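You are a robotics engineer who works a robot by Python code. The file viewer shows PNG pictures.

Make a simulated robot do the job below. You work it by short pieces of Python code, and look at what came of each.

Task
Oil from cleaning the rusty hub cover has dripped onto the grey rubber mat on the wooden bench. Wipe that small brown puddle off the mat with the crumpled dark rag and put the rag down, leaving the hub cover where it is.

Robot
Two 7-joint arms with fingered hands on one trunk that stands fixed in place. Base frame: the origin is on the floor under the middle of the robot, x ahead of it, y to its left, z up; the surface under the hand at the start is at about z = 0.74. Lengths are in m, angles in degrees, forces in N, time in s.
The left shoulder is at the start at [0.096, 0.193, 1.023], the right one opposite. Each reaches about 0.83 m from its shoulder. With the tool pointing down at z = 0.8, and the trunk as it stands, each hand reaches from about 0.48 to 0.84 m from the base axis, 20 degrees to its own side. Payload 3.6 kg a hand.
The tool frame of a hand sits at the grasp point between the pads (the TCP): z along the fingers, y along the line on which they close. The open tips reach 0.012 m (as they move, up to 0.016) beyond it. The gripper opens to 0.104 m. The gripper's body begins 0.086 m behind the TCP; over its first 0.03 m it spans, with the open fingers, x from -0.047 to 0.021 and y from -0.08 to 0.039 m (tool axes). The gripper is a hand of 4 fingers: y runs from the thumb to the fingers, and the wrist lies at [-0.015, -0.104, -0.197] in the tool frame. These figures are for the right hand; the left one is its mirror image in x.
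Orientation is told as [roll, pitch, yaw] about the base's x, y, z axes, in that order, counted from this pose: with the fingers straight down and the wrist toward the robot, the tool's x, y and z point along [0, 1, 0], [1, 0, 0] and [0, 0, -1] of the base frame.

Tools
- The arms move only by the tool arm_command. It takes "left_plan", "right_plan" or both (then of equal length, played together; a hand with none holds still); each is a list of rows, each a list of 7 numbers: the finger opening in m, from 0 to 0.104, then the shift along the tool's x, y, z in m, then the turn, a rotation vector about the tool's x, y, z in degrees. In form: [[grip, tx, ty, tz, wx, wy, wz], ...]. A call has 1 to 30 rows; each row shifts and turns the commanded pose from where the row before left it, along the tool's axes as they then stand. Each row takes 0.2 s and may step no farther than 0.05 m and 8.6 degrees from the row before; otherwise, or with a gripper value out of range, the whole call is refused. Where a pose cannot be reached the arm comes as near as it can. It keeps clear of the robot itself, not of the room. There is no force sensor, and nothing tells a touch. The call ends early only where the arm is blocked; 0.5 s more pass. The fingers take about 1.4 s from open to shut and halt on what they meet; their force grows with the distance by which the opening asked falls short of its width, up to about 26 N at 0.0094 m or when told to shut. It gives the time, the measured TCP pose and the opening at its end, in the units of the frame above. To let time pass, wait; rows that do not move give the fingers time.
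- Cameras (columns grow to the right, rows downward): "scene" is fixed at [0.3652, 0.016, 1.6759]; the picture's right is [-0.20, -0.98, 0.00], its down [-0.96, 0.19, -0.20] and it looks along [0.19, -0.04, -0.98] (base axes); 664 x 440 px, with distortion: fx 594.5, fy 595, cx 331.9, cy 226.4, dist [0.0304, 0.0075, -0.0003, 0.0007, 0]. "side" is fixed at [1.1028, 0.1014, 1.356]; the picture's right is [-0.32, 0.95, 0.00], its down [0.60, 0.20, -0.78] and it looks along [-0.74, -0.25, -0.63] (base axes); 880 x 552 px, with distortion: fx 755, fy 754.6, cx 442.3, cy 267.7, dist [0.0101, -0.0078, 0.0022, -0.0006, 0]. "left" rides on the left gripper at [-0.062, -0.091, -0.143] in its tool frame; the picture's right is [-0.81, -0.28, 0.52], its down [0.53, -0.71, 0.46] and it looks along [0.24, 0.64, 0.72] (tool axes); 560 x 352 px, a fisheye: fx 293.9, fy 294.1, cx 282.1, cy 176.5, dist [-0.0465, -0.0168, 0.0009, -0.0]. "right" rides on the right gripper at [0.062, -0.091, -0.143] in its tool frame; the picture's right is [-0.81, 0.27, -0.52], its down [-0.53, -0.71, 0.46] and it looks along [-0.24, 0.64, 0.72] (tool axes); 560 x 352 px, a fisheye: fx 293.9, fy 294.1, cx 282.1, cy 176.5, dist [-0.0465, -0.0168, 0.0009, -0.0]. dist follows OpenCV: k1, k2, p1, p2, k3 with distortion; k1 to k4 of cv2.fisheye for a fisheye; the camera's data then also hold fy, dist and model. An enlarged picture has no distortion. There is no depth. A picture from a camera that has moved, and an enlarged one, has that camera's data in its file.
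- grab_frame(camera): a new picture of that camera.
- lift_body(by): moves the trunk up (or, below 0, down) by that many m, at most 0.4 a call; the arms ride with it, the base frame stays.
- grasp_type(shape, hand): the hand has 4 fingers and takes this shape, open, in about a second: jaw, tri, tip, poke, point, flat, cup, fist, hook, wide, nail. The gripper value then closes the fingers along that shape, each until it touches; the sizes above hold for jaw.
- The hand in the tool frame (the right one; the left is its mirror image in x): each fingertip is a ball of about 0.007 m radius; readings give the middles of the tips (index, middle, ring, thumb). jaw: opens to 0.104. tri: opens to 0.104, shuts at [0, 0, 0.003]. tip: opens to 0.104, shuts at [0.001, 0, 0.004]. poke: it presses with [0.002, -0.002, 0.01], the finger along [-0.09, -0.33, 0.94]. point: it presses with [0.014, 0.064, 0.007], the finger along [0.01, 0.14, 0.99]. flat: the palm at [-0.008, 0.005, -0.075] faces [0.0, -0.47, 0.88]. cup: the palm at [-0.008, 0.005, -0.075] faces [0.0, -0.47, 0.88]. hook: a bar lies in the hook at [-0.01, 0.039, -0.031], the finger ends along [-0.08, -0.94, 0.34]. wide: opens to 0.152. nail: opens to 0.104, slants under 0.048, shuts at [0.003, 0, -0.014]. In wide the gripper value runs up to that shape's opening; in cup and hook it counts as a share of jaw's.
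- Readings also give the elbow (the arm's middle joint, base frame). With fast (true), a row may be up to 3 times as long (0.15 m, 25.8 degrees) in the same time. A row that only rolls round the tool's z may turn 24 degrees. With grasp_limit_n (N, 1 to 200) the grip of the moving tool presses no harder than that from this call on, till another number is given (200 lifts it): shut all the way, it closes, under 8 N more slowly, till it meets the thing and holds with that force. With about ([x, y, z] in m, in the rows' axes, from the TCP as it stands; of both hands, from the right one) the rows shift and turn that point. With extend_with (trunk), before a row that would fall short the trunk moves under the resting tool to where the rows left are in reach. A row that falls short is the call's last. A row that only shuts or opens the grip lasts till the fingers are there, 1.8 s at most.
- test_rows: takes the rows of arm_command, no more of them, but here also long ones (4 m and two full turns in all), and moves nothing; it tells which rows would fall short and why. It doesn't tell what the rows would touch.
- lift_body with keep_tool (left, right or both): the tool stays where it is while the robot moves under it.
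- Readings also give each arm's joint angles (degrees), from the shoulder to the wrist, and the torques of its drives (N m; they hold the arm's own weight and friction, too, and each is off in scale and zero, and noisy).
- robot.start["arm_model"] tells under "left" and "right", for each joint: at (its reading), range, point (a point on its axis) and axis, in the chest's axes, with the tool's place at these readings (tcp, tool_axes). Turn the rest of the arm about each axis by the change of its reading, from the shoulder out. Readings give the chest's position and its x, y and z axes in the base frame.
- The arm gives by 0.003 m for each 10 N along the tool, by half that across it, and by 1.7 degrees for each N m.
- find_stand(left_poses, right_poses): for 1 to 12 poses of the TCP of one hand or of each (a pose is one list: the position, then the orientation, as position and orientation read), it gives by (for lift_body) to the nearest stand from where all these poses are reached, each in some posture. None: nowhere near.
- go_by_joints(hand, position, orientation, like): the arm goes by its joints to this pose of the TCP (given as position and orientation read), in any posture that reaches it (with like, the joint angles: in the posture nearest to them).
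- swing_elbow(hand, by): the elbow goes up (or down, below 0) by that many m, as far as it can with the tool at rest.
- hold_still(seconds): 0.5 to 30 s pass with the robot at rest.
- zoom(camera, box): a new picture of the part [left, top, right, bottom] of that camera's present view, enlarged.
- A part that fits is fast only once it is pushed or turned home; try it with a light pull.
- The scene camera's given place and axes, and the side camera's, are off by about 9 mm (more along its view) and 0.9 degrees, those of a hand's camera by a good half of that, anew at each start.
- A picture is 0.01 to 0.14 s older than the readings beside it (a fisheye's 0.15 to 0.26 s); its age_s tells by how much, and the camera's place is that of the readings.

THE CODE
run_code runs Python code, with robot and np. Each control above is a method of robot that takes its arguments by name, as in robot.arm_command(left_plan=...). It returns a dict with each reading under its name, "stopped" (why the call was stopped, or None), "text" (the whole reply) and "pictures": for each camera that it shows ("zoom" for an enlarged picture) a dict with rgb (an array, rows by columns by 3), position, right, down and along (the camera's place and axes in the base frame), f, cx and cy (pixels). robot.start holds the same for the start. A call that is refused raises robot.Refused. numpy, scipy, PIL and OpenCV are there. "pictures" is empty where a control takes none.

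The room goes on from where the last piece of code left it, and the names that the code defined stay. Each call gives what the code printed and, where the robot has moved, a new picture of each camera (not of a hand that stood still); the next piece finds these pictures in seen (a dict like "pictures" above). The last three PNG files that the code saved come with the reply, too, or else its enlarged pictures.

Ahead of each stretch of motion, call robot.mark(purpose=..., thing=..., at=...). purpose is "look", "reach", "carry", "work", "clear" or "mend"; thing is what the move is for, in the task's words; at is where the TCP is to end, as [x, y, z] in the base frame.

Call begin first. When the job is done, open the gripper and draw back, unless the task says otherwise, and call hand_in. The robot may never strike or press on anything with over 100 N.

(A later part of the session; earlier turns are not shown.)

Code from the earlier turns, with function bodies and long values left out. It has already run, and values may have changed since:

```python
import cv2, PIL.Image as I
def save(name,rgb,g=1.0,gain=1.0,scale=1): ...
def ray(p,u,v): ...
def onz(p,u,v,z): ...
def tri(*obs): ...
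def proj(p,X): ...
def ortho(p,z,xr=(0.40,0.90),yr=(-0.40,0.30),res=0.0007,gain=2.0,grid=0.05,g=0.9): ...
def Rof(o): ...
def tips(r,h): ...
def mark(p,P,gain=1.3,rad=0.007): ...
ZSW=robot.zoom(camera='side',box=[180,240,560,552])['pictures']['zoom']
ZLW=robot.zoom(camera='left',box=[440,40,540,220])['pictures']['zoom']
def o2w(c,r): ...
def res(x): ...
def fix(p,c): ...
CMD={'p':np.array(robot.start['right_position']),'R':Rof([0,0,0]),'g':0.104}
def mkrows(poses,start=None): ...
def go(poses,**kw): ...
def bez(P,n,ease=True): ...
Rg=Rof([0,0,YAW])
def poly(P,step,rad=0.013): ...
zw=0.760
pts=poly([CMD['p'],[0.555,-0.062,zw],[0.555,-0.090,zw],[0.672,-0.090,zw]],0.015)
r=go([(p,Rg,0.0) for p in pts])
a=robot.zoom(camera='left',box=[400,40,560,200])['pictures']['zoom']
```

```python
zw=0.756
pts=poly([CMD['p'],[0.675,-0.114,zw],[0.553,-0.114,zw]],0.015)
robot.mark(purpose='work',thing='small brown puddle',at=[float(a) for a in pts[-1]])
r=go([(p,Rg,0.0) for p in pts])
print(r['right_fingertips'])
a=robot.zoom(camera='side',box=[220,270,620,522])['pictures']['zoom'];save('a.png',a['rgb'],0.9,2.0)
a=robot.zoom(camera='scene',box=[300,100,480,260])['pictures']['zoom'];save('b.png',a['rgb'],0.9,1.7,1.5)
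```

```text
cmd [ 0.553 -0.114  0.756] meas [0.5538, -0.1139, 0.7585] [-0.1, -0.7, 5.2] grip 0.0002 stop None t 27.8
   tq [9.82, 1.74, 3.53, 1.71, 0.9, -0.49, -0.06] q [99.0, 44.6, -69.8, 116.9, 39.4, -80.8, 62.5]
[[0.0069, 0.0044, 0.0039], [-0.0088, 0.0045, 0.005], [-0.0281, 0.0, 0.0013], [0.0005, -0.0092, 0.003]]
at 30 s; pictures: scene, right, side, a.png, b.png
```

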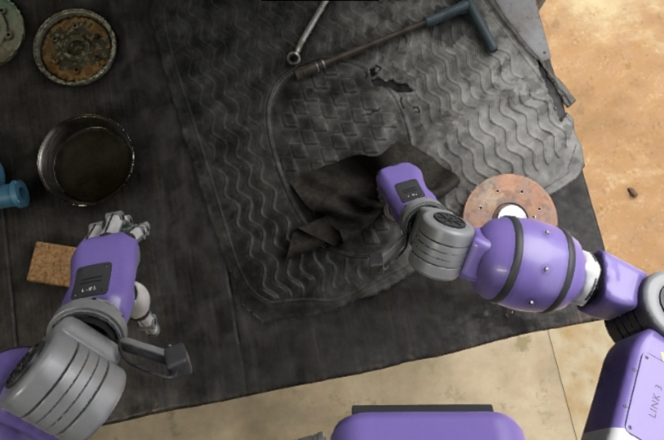

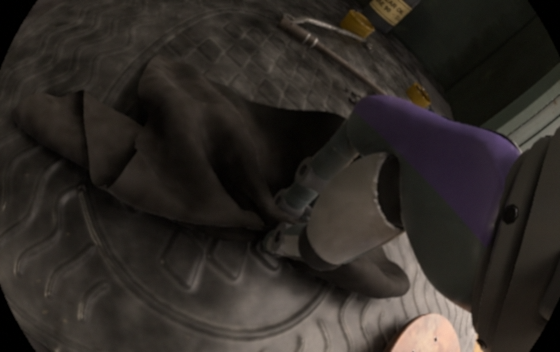

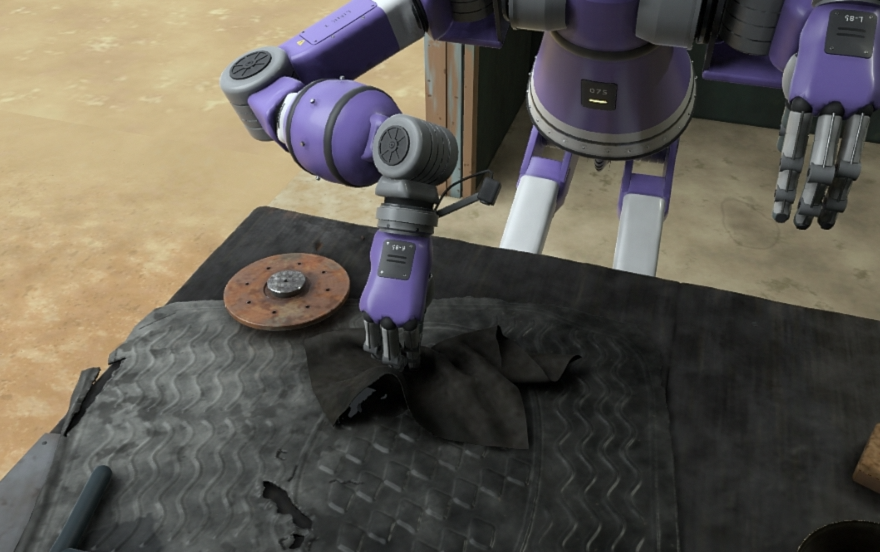

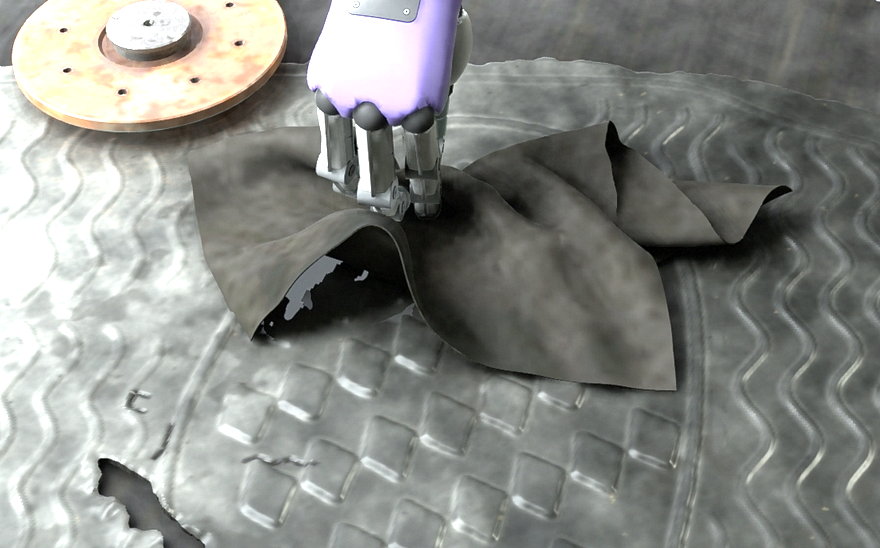

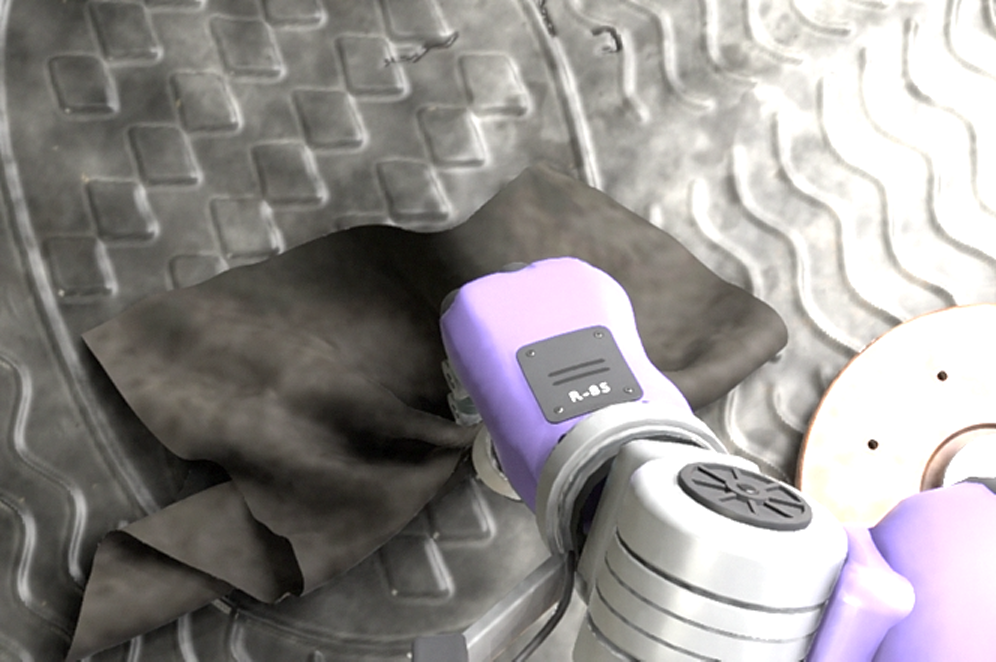

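```python
pts=poly([CMD['p'],[0.556,-0.137,zw],[0.672,-0.137,zw],[0.672,-0.161,zw],[0.578,-0.161,zw]],0.014)
robot.mark(purpose='work',thing='small brown puddle',at=[float(a) for a in pts[-1]])
r=go([(p,Rg,0.0) for p in pts])
print(r['right_fingertips'])
a=robot.zoom(camera='side',box=[180,270,580,522])['pictures']['zoom'];save('a.png',a['rgb'],0.9,2.0)
a=robot.zoom(camera='scene',box=[300,100,480,260])['pictures']['zoom'];save('b.png',a['rgb'],0.9,1.7,1.5)
a=robot.zoom(camera='left',box=[450,70,540,170])['pictures']['zoom'];save('c.png',a['rgb'],0.9,1.4,1.5)
```

```text
cmd [ 0.578 -0.161  0.756] meas [0.5755, -0.1603, 0.7596] [0.0, -0.3, 5.1] grip 0.0002 stop None t 33.6
   tq [10.62, 2.73, 5.16, 1.98, 0.32, -0.12, 0.02] q [99.9, 50.2, -68.6, 112.7, 44.1, -74.4, 55.7]
[[0.0069, 0.0044, 0.0039], [-0.0088, 0.0045, 0.005], [-0.0281, 0.0, 0.0013], [0.001, -0.0084, 0.0032]]
at 34 s; pictures: scene, right, side, a.png, b.png, c.png
```

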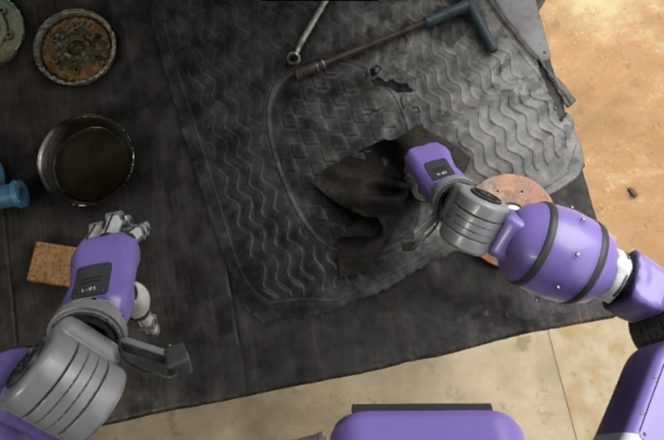

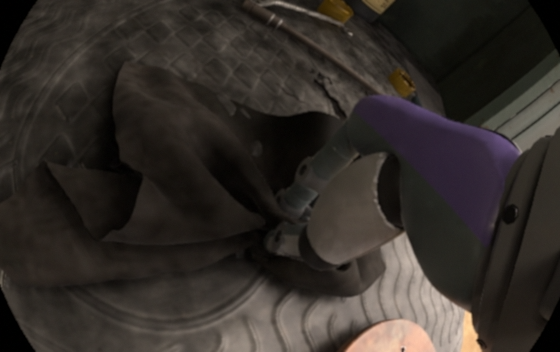

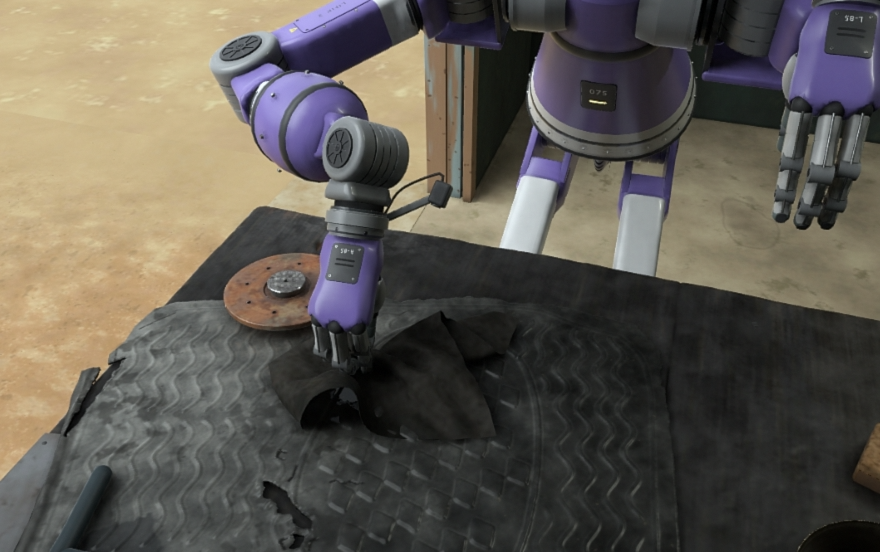

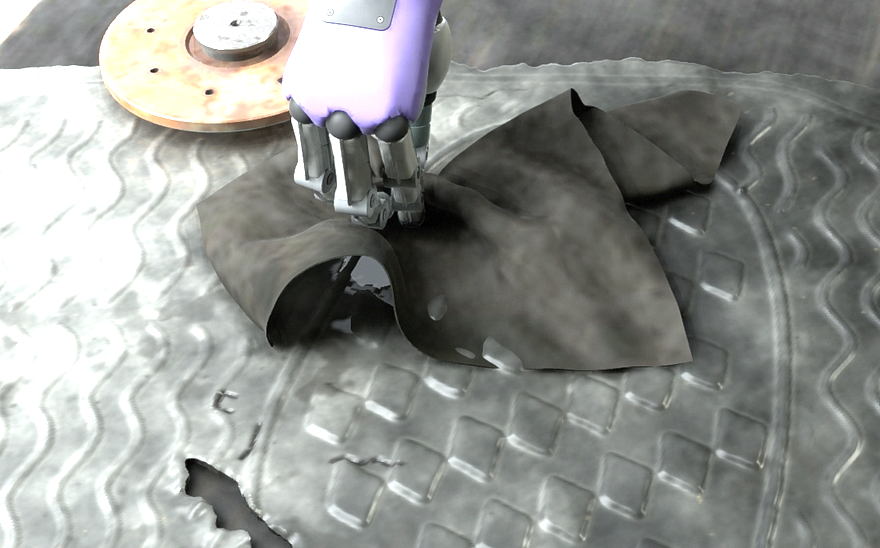

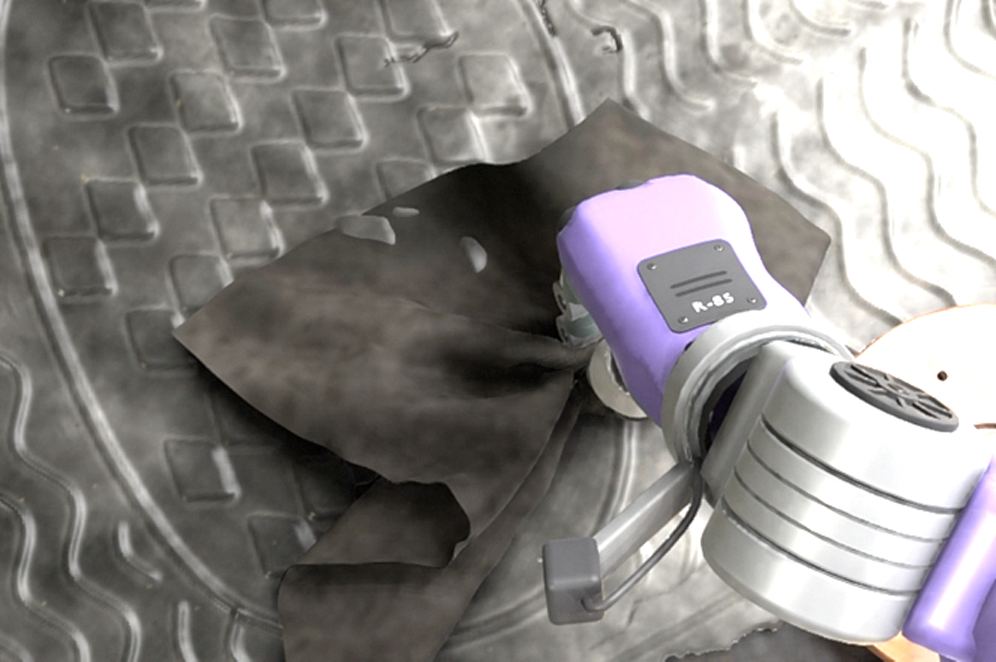

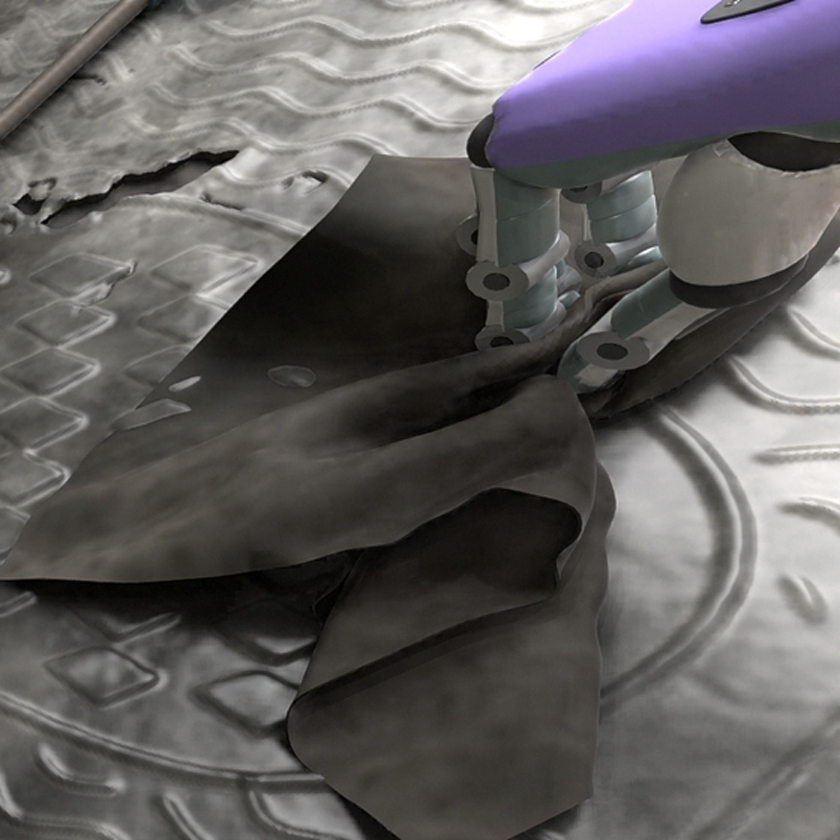

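```python
a=robot.zoom(camera='side',box=[290,370,400,440])['pictures']['zoom'];save('a.png',a['rgb'],0.7,2.0)
af=fix(a,'side')
for uv in [(440,190),(480,220),(370,330)]: print(onz(af,*uv,0.747))
a=robot.zoom(camera='right',box=[160,120,400,320])['pictures']['zoom'];save('b.png',a['rgb'],0.8,2.0,1.5)
```

```text
[ 0.6175 -0.1653  0.747 ]
[ 0.6208 -0.1579  0.747 ]
[ 0.6429 -0.1642  0.747 ]
at 34 s; pictures: a.png, b.png
```

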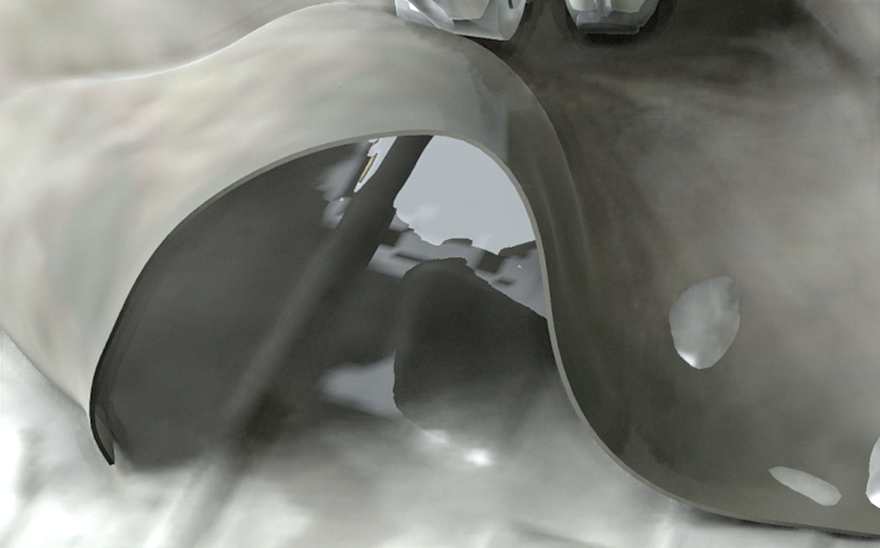

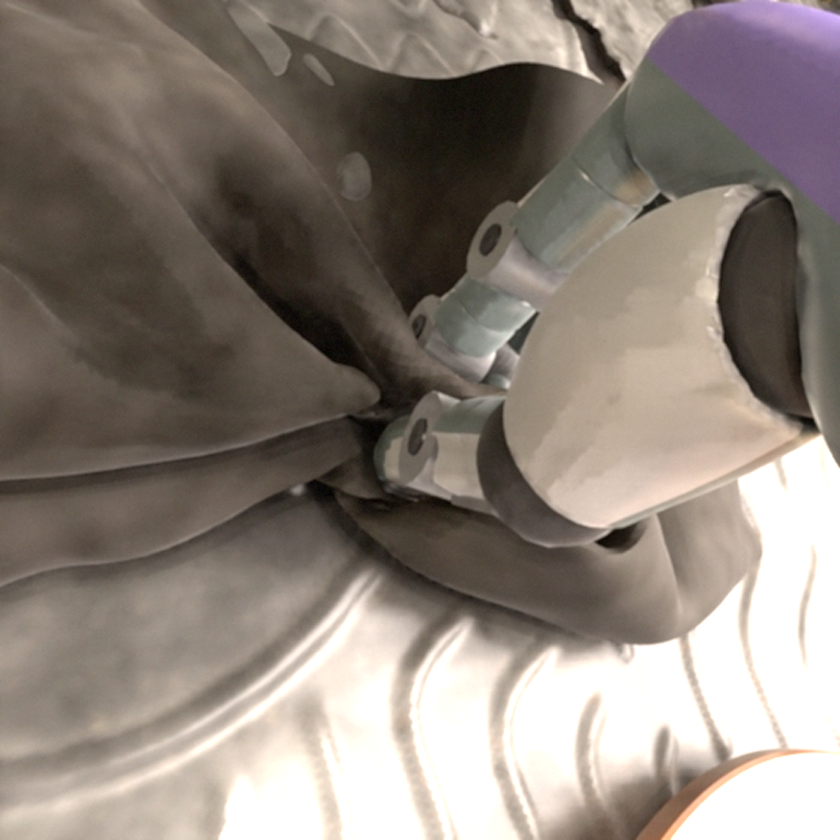

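```python
pts=poly([CMD['p'],[0.583,-0.186,zw],[0.665,-0.186,zw],[0.665,-0.168,zw],[0.572,-0.168,zw]],0.0095)
robot.mark(purpose='work',thing='small brown puddle',at=[float(a) for a in pts[-1]])
r=go([(p,Rg,0.0) for p in pts])
print(len(pts),r['right_fingertips'])
a=robot.zoom(camera='side',box=[180,270,580,522])['pictures']['zoom'];save('a.png',a['rgb'],0.9,2.0)
a=robot.zoom(camera='side',box=[280,370,400,445])['pictures']['zoom'];save('b.png',a['rgb'],0.7,2.0)
a=robot.zoom(camera='left',box=[450,70,540,170])['pictures']['zoom'];save('c.png',a['rgb'],0.9,1.4,1.5)
```

```text
cmd [ 0.572 -0.168  0.756] meas [0.5726, -0.1668, 0.7577] [-0.1, -0.3, 5.2] grip 0.0002 stop None t 38.9
   tq [10.39, 2.48, 4.33, 2.28, 0.67, -0.44, 0.03] q [99.0, 51.6, -68.2, 113.6, 44.0, -73.7, 55.5]
22 [[0.0063, 0.005, 0.0051], [-0.0088, 0.0045, 0.005], [-0.0281, 0.0, 0.0013], [0.001, -0.0084, 0.0032]]
at 39 s; pictures: scene, right, side, a.png, b.png, c.png
```

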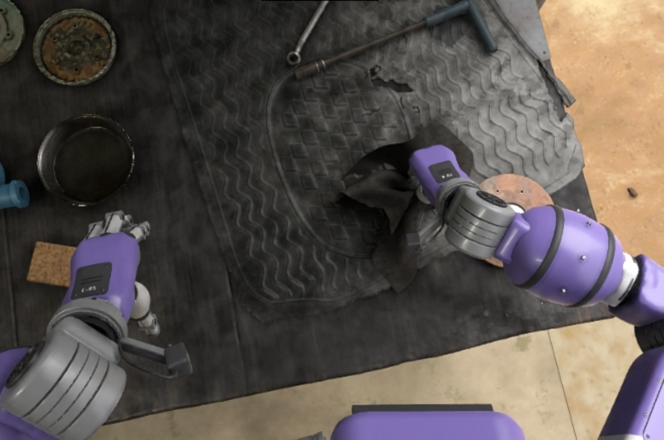

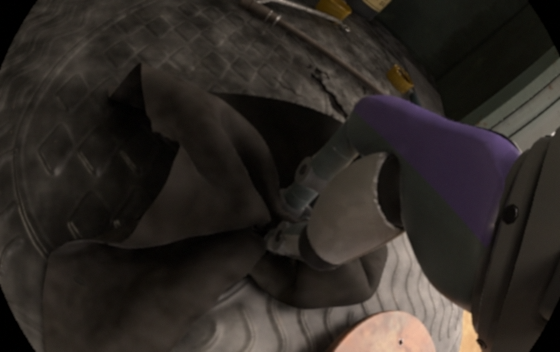

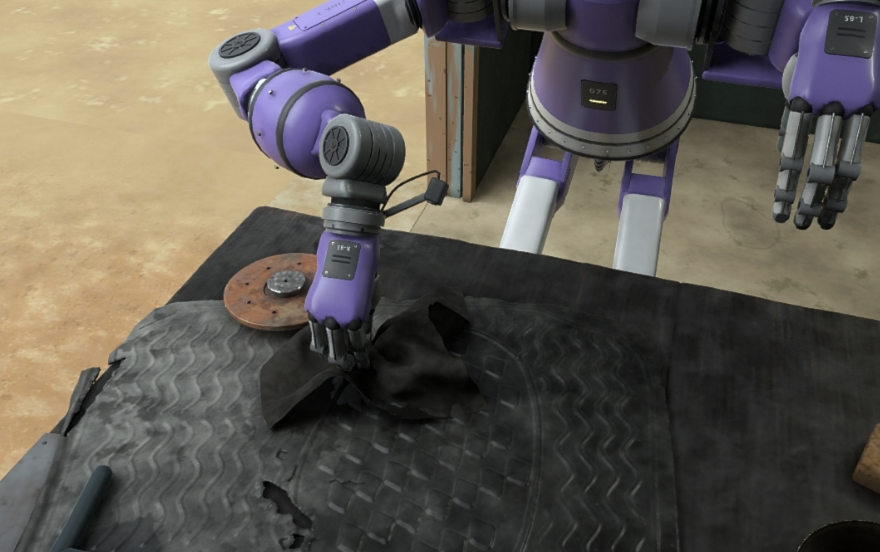

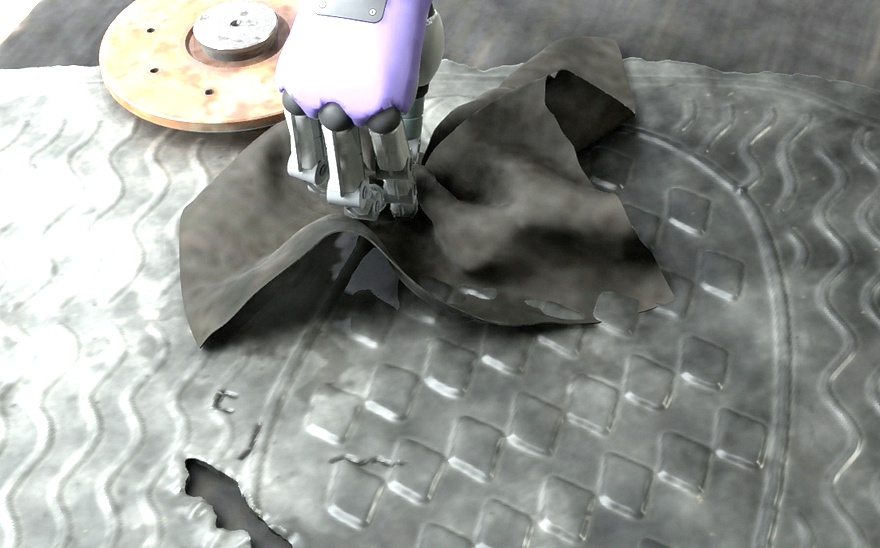

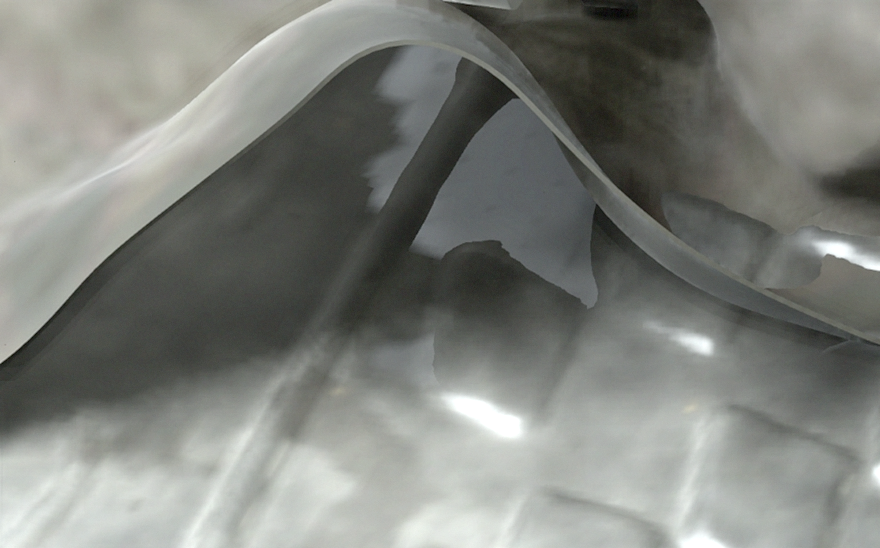

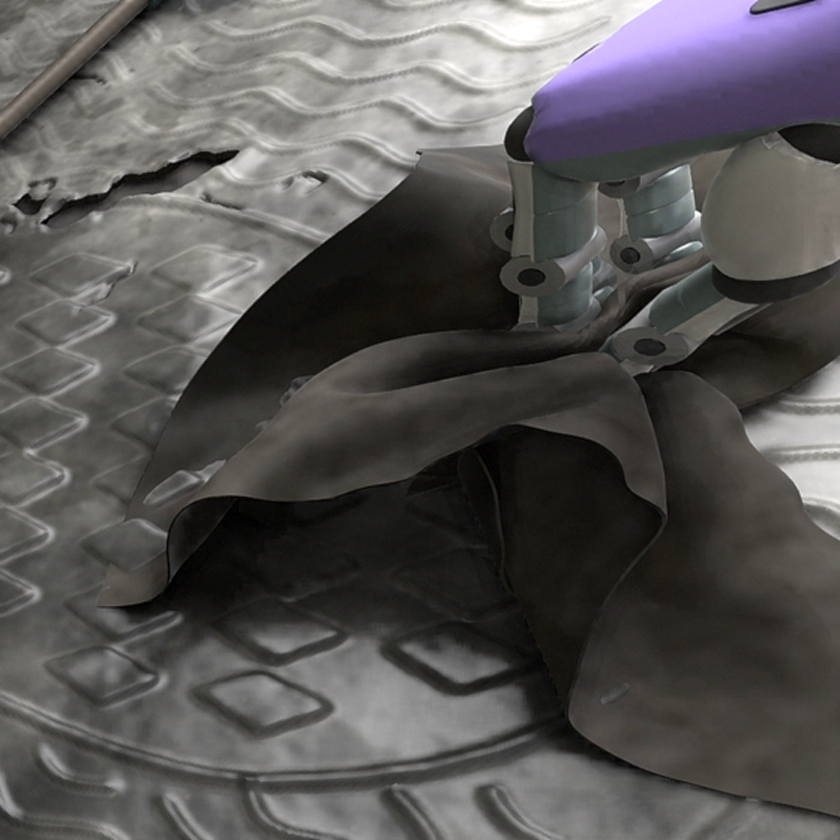

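```python
zw=0.7555
pts=poly([CMD['p'],[0.560,-0.150,zw],[0.672,-0.150,zw],[0.672,-0.131,zw],[0.553,-0.131,zw],[0.553,-0.112,zw],[0.672,-0.112,zw],[0.672,-0.093,zw],[0.553,-0.093,zw],[0.553,-0.072,zw],[0.645,-0.072,zw]],0.0115)
print(len(pts))
robot.mark(purpose='work',thing='small brown puddle',at=[float(a) for a in pts[-1]])
k=int(np.argmin([np.linalg.norm(p-[0.553,-0.121,zw]) for p in pts]))+1
print(k,len(pts)-k)
r=go([(p,Rg,0.0) for p in pts[:k]])
if r['stopped'] is None: r=go([(p,Rg,0.0) for p in pts[k:]])
print(r['right_fingertips'])
a=robot.zoom(camera='side',box=[180,270,580,522])['pictures']['zoom'];save('a.png',a['rgb'],0.9,2.0)
a=robot.zoom(camera='left',box=[460,70,550,170])['pictures']['zoom'];save('c.png',a['rgb'],0.9,1.4,1.5)
```

```text
54
23 31
cmd [ 0.5533 -0.1188  0.7555] meas [0.5548, -0.1202, 0.7582] [-0.2, -0.7, 4.8] grip 0.0002 stop None t 44.2
   tq [8.97, -0.72, 3.67, 3.37, 1.08, 0.58, 0.25] q [99.5, 45.5, -69.9, 117.1, 39.9, -80.6, 62.5]
Traceback (most recent call last):
  File "code20", line 9, in <module>
    if r['stopped'] is None: r=go([(p,Rg,0.0) for p in pts[k:]])
                               ~~^^^^^^^^^^^^^^^^^^^^^^^^^^^^^^^
  File "code8", line 14, in go
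    r=robot.arm_command(right_plan=mkrows(poses),**kw)
Refused: the rows must be a list of 1 to 30 entries
at 44 s; pictures: scene, right, side
```

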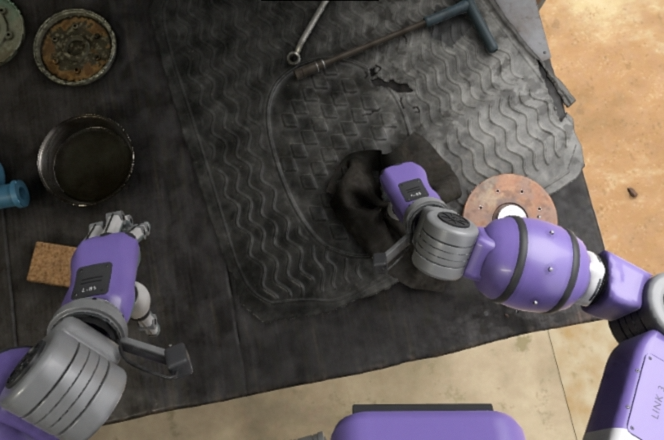

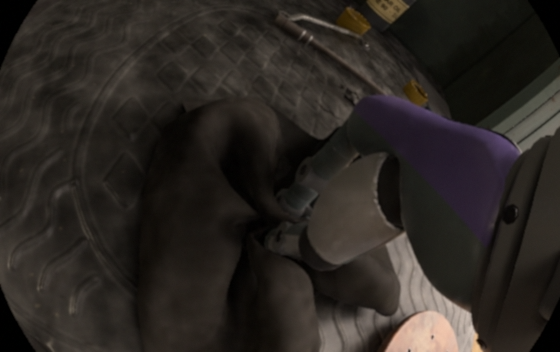

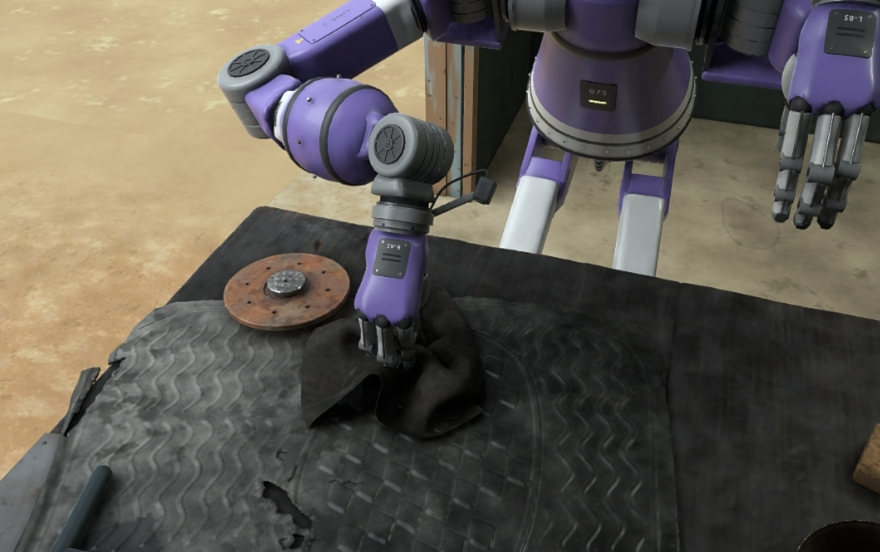

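```python
rest=pts[k:]
rest=np.delete(rest,0,axis=0)
r=go([(p,Rg,0.0) for p in rest])
print(r['right_fingertips'])
a=robot.zoom(camera='side',box=[180,270,580,522])['pictures']['zoom'];save('a.png',a['rgb'],0.9,2.0)
a=robot.zoom(camera='left',box=[460,70,550,170])['pictures']['zoom'];save('c.png',a['rgb'],0.9,1.4,1.5)
```

```text
cmd [ 0.645  -0.072   0.7555] meas [0.6445, -0.069, 0.759] [0.1, 0.1, 5.2] grip 0.0002 stop None t 50.8
   tq [13.46, 2.06, 5.0, 0.08, -1.1, 0.35, -0.04] q [105.0, 29.4, -70.9, 91.4, 41.8, -75.4, 54.2]
[[0.0074, 0.0038, 0.0054], [-0.0098, 0.004, 0.0036], [-0.0281, 0.0, 0.0013], [0.0004, -0.0081, 0.0027]]
at 51 s; pictures: scene, right, side, a.png, c.png
```

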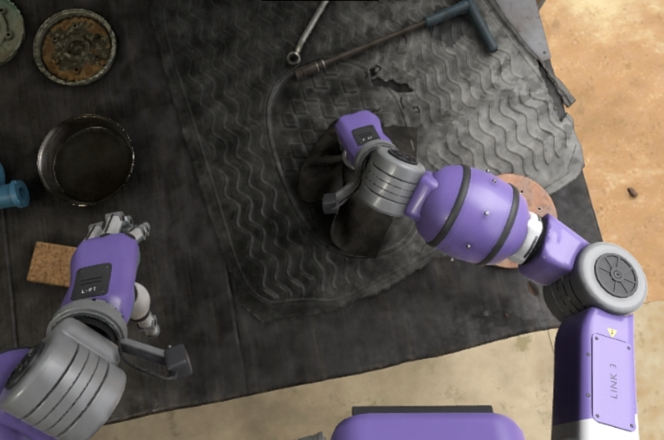

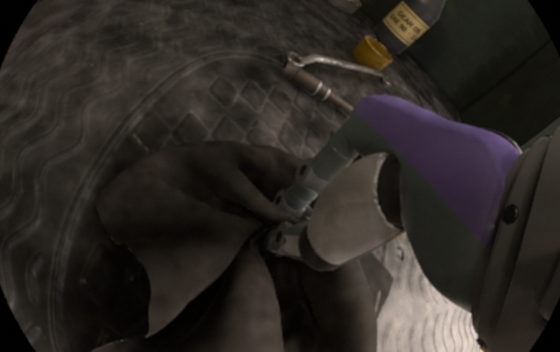

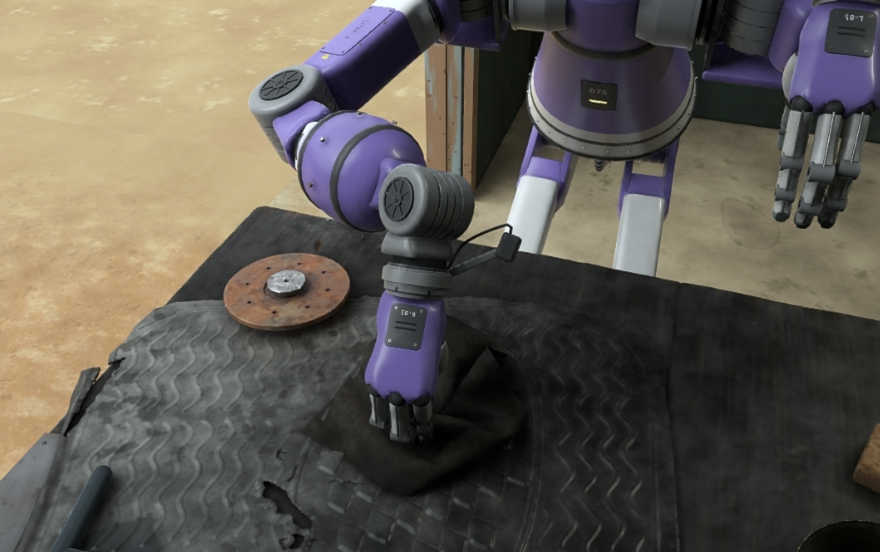

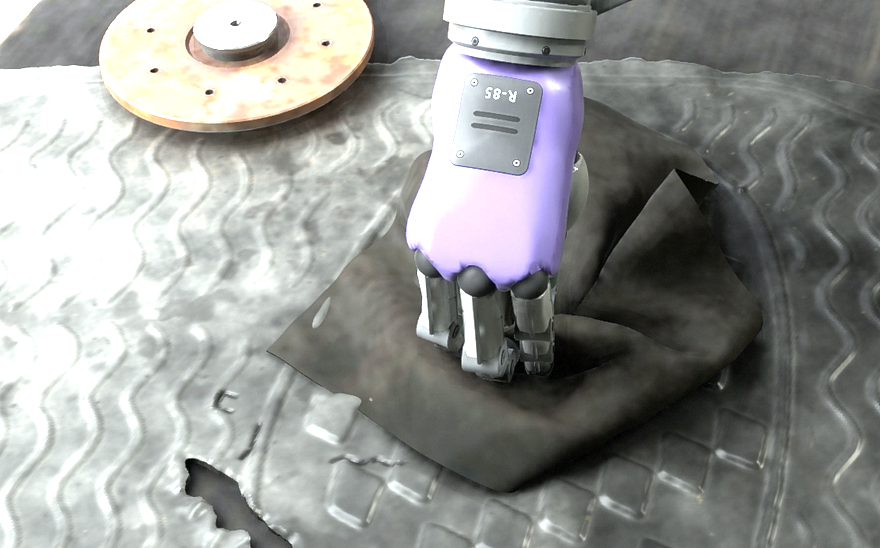

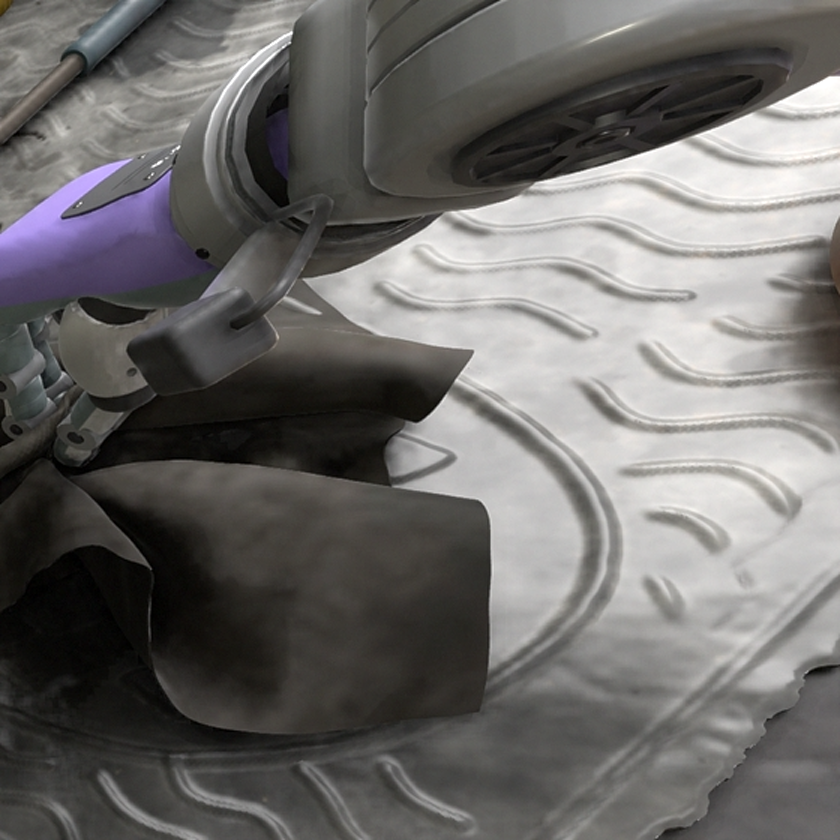

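```python
robot.mark(purpose='carry',thing='crumpled dark rag',at=[0.645,0.07,0.87])
pts,u=bez([CMD['p'],CMD['p']+[0,0,0.11],[0.645,-0.03,0.89],[0.645,0.07,0.87]],9)
r=go([(p,Rg,0.0) for p in pts])
A1=robot.zoom(camera='side',box=[270,330,470,470])['pictures']['zoom'];save('a.png',A1['rgb'],0.9,1.8)
A2=robot.zoom(camera='scene',box=[340,110,460,230])['pictures']['zoom'];save('b.png',A2['rgb'],0.9,1.7,1.5)
A3=robot.zoom(camera='left',box=[470,70,540,170])['pictures']['zoom'];save('c.png',A3['rgb'],0.9,1.2,1.5)
```

```text
cmd [0.645 0.07  0.87 ] meas [0.6432, 0.0703, 0.8699] [-0.1, -0.1, 5.0] grip 0.0002 stop None t 53.3
   tq [18.06, -0.02, 6.26, 1.83, -0.55, 0.43, 0.1] q [118.7, 6.2, -69.6, 76.8, 45.0, -88.0, 57.9]
at 55 s; pictures: scene, right, side, a.png, b.png, c.png
```

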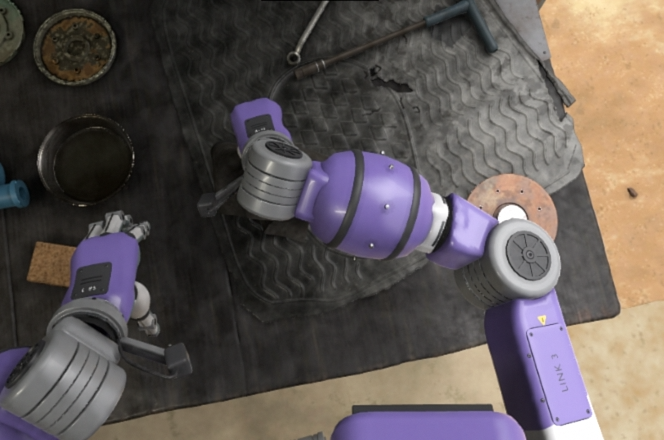

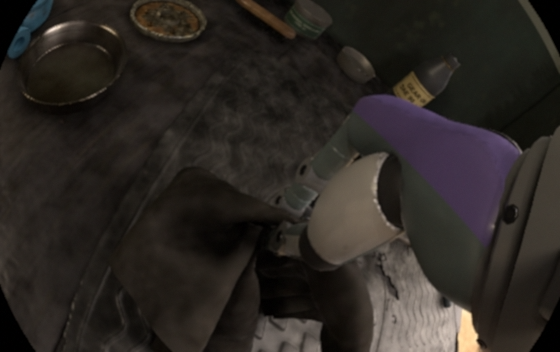

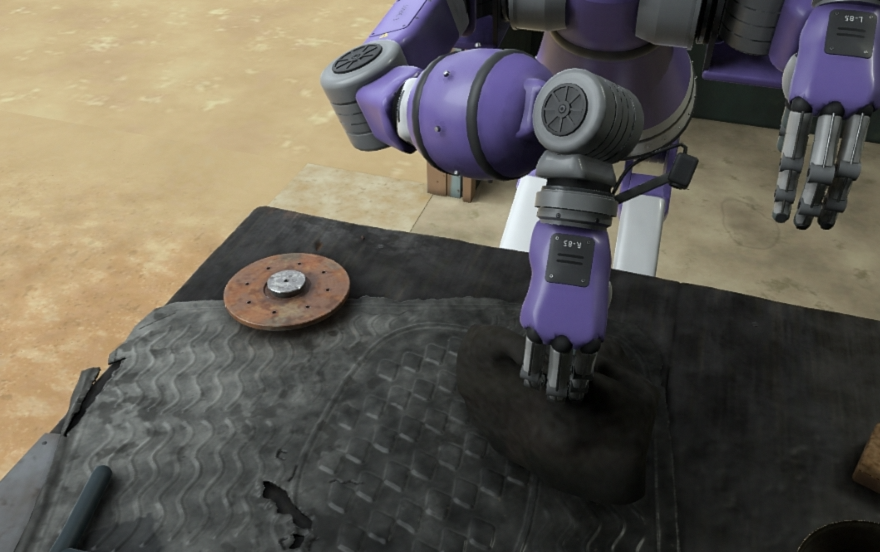

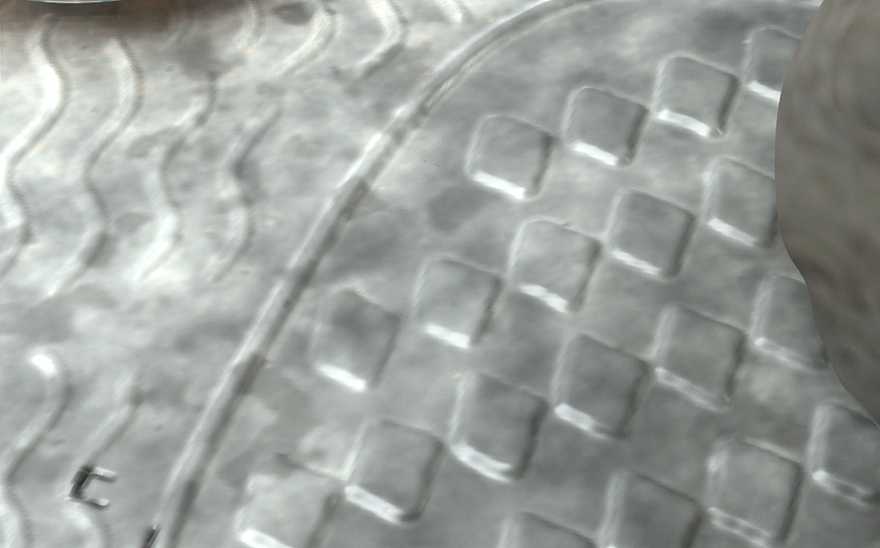

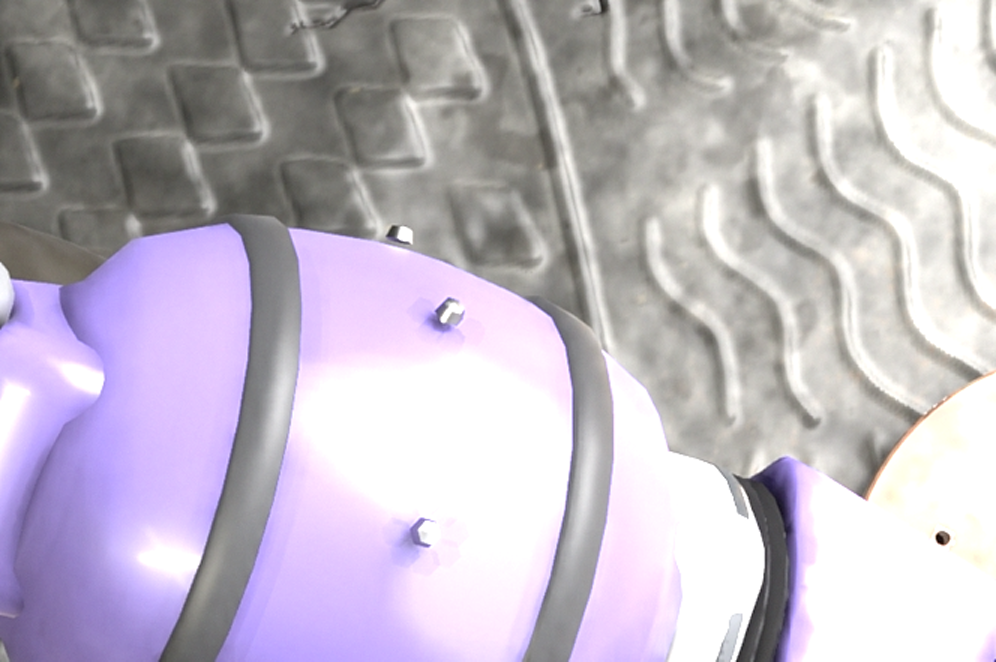

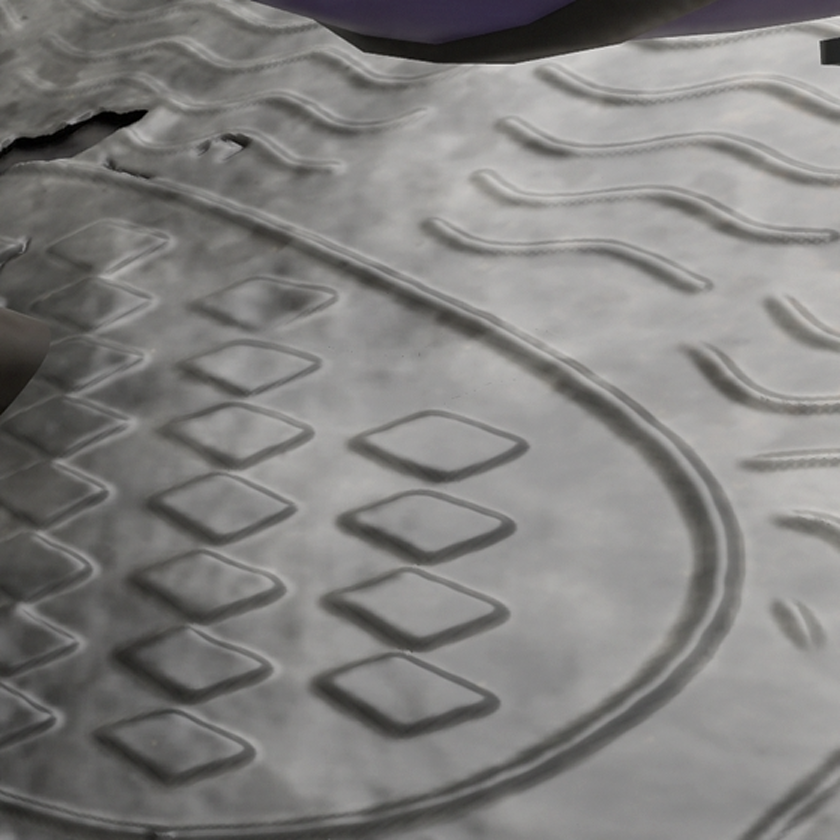

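```python
B1=robot.zoom(camera='side',box=[180,240,560,552])['pictures']['zoom']
B2=robot.zoom(camera='left',box=[440,40,540,220])['pictures']['zoom']
def ratio(a,b,k=6,s=1.2):
    a=cv2.GaussianBlur(a.astype(np.float32),(0,0),s)+2;b=cv2.GaussianBlur(b.astype(np.float32),(0,0),s)+2
    d=np.log(b/a);d-=np.median(d.reshape(-1,3),0)
    return np.clip(128+d*128*k,0,255).astype(np.uint8)
kw=dict(xr=(0.48,0.74),yr=(-0.26,0.0),res=0.0004,grid=0,gain=1.0,g=1)
o0=ortho(fix(ZSW,'side'),0.747,**kw);o1=ortho(fix(B1,'side'),0.747,**kw)
l0=ortho(fix(ZLW,'left'),0.747,**kw);l1=ortho(fix(B2,'left'),0.747,**kw)
I.fromarray(np.hstack([np.clip(o1*1.7,0,255).astype(np.uint8),ratio(o0,o1,4)])).save('a.png')
I.fromarray(np.hstack([np.clip(l1*1.3,0,255).astype(np.uint8),ratio(l0,l1,4)])).save('b.png')
C1=robot.zoom(camera='side',box=[310,345,410,425])['pictures']['zoom']
x=C1['rgb'].astype(float);x=(x-x.mean((0,1)))*5+128
I.fromarray(np.clip(x,0,255).astype(np.uint8)).save('c.png')
```

```text
at 55 s; pictures: a.png, b.png, c.png
```

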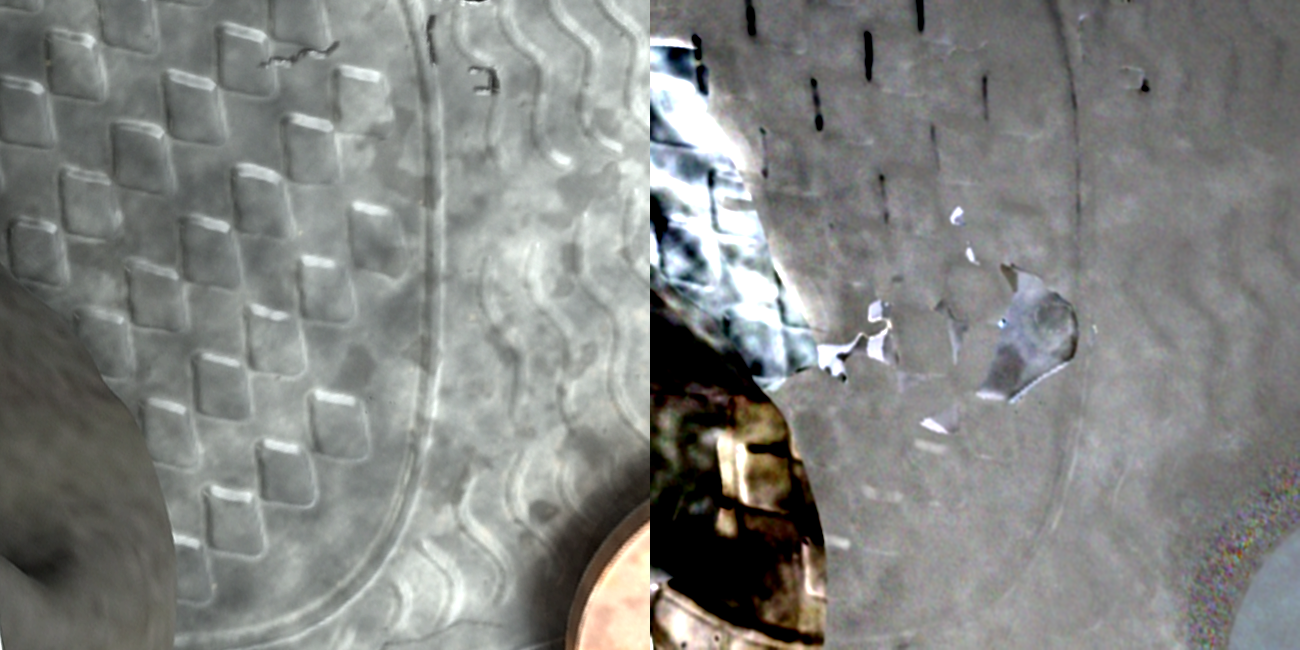

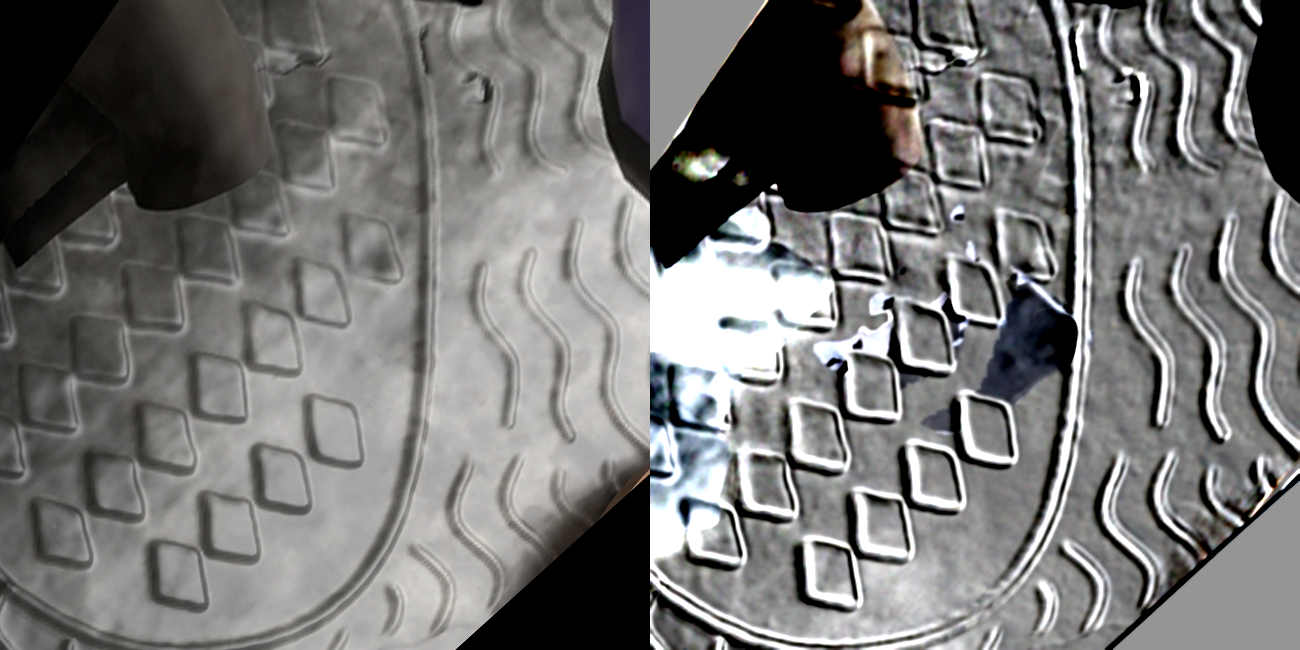

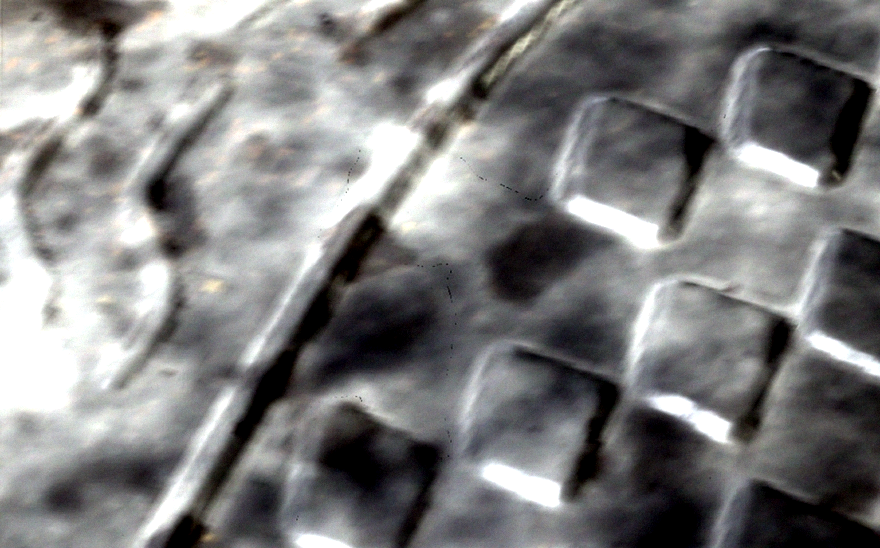

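```python
C1f=fix(C1,'side')
for uv in [(460,158),(540,198),(355,160),(345,195),(415,266),(448,265),(452,320),(450,440),(358,398)]: print(uv,onz(C1f,*uv,0.7465))
def dots(p):
    g=p['rgb'].astype(np.float32).mean(2)
    return g-cv2.medianBlur(g,5)
ims=[]
for box in ([290,320,420,405],[290,385,420,470],[370,320,500,405],[370,385,500,470]):
    c=robot.zoom(camera='side',box=box)['pictures']['zoom']
    d=dots(c);ims.append(np.clip(200+d*22,0,255).astype(np.uint8))
I.fromarray(np.vstack([np.hstack([ims[0],ims[2]]),np.hstack([ims[1],ims[3]])])).save('a.png')
D2=robot.zoom(camera='left',box=[490,80,535,125])['pictures']['zoom']
x=D2['rgb'].astype(float);x=(x-x.mean((0,1)))*3+128
I.fromarray(np.hstack([np.clip(x,0,255).astype(np.uint8),np.repeat(np.clip(200+dots(D2)*22,0,255).astype(np.uint8)[...,None],3,2)])).save('b.png')
```

```text
(460, 158) [ 0.576  -0.1621  0.7465]
(540, 198) [ 0.5801 -0.1466  0.7465]
(355, 160) [ 0.5815 -0.1781  0.7465]
(345, 195) [ 0.5891 -0.1765  0.7465]
(415, 266) [ 0.5997 -0.1599  0.7465]
(448, 265) [ 0.5979 -0.155   0.7465]
(452, 320) [ 0.6084 -0.1499  0.7465]
(450, 440) [ 0.6309 -0.1408  0.7465]
(358, 398) [ 0.6275 -0.1575  0.7465]
at 55 s; pictures: a.png, b.png
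```

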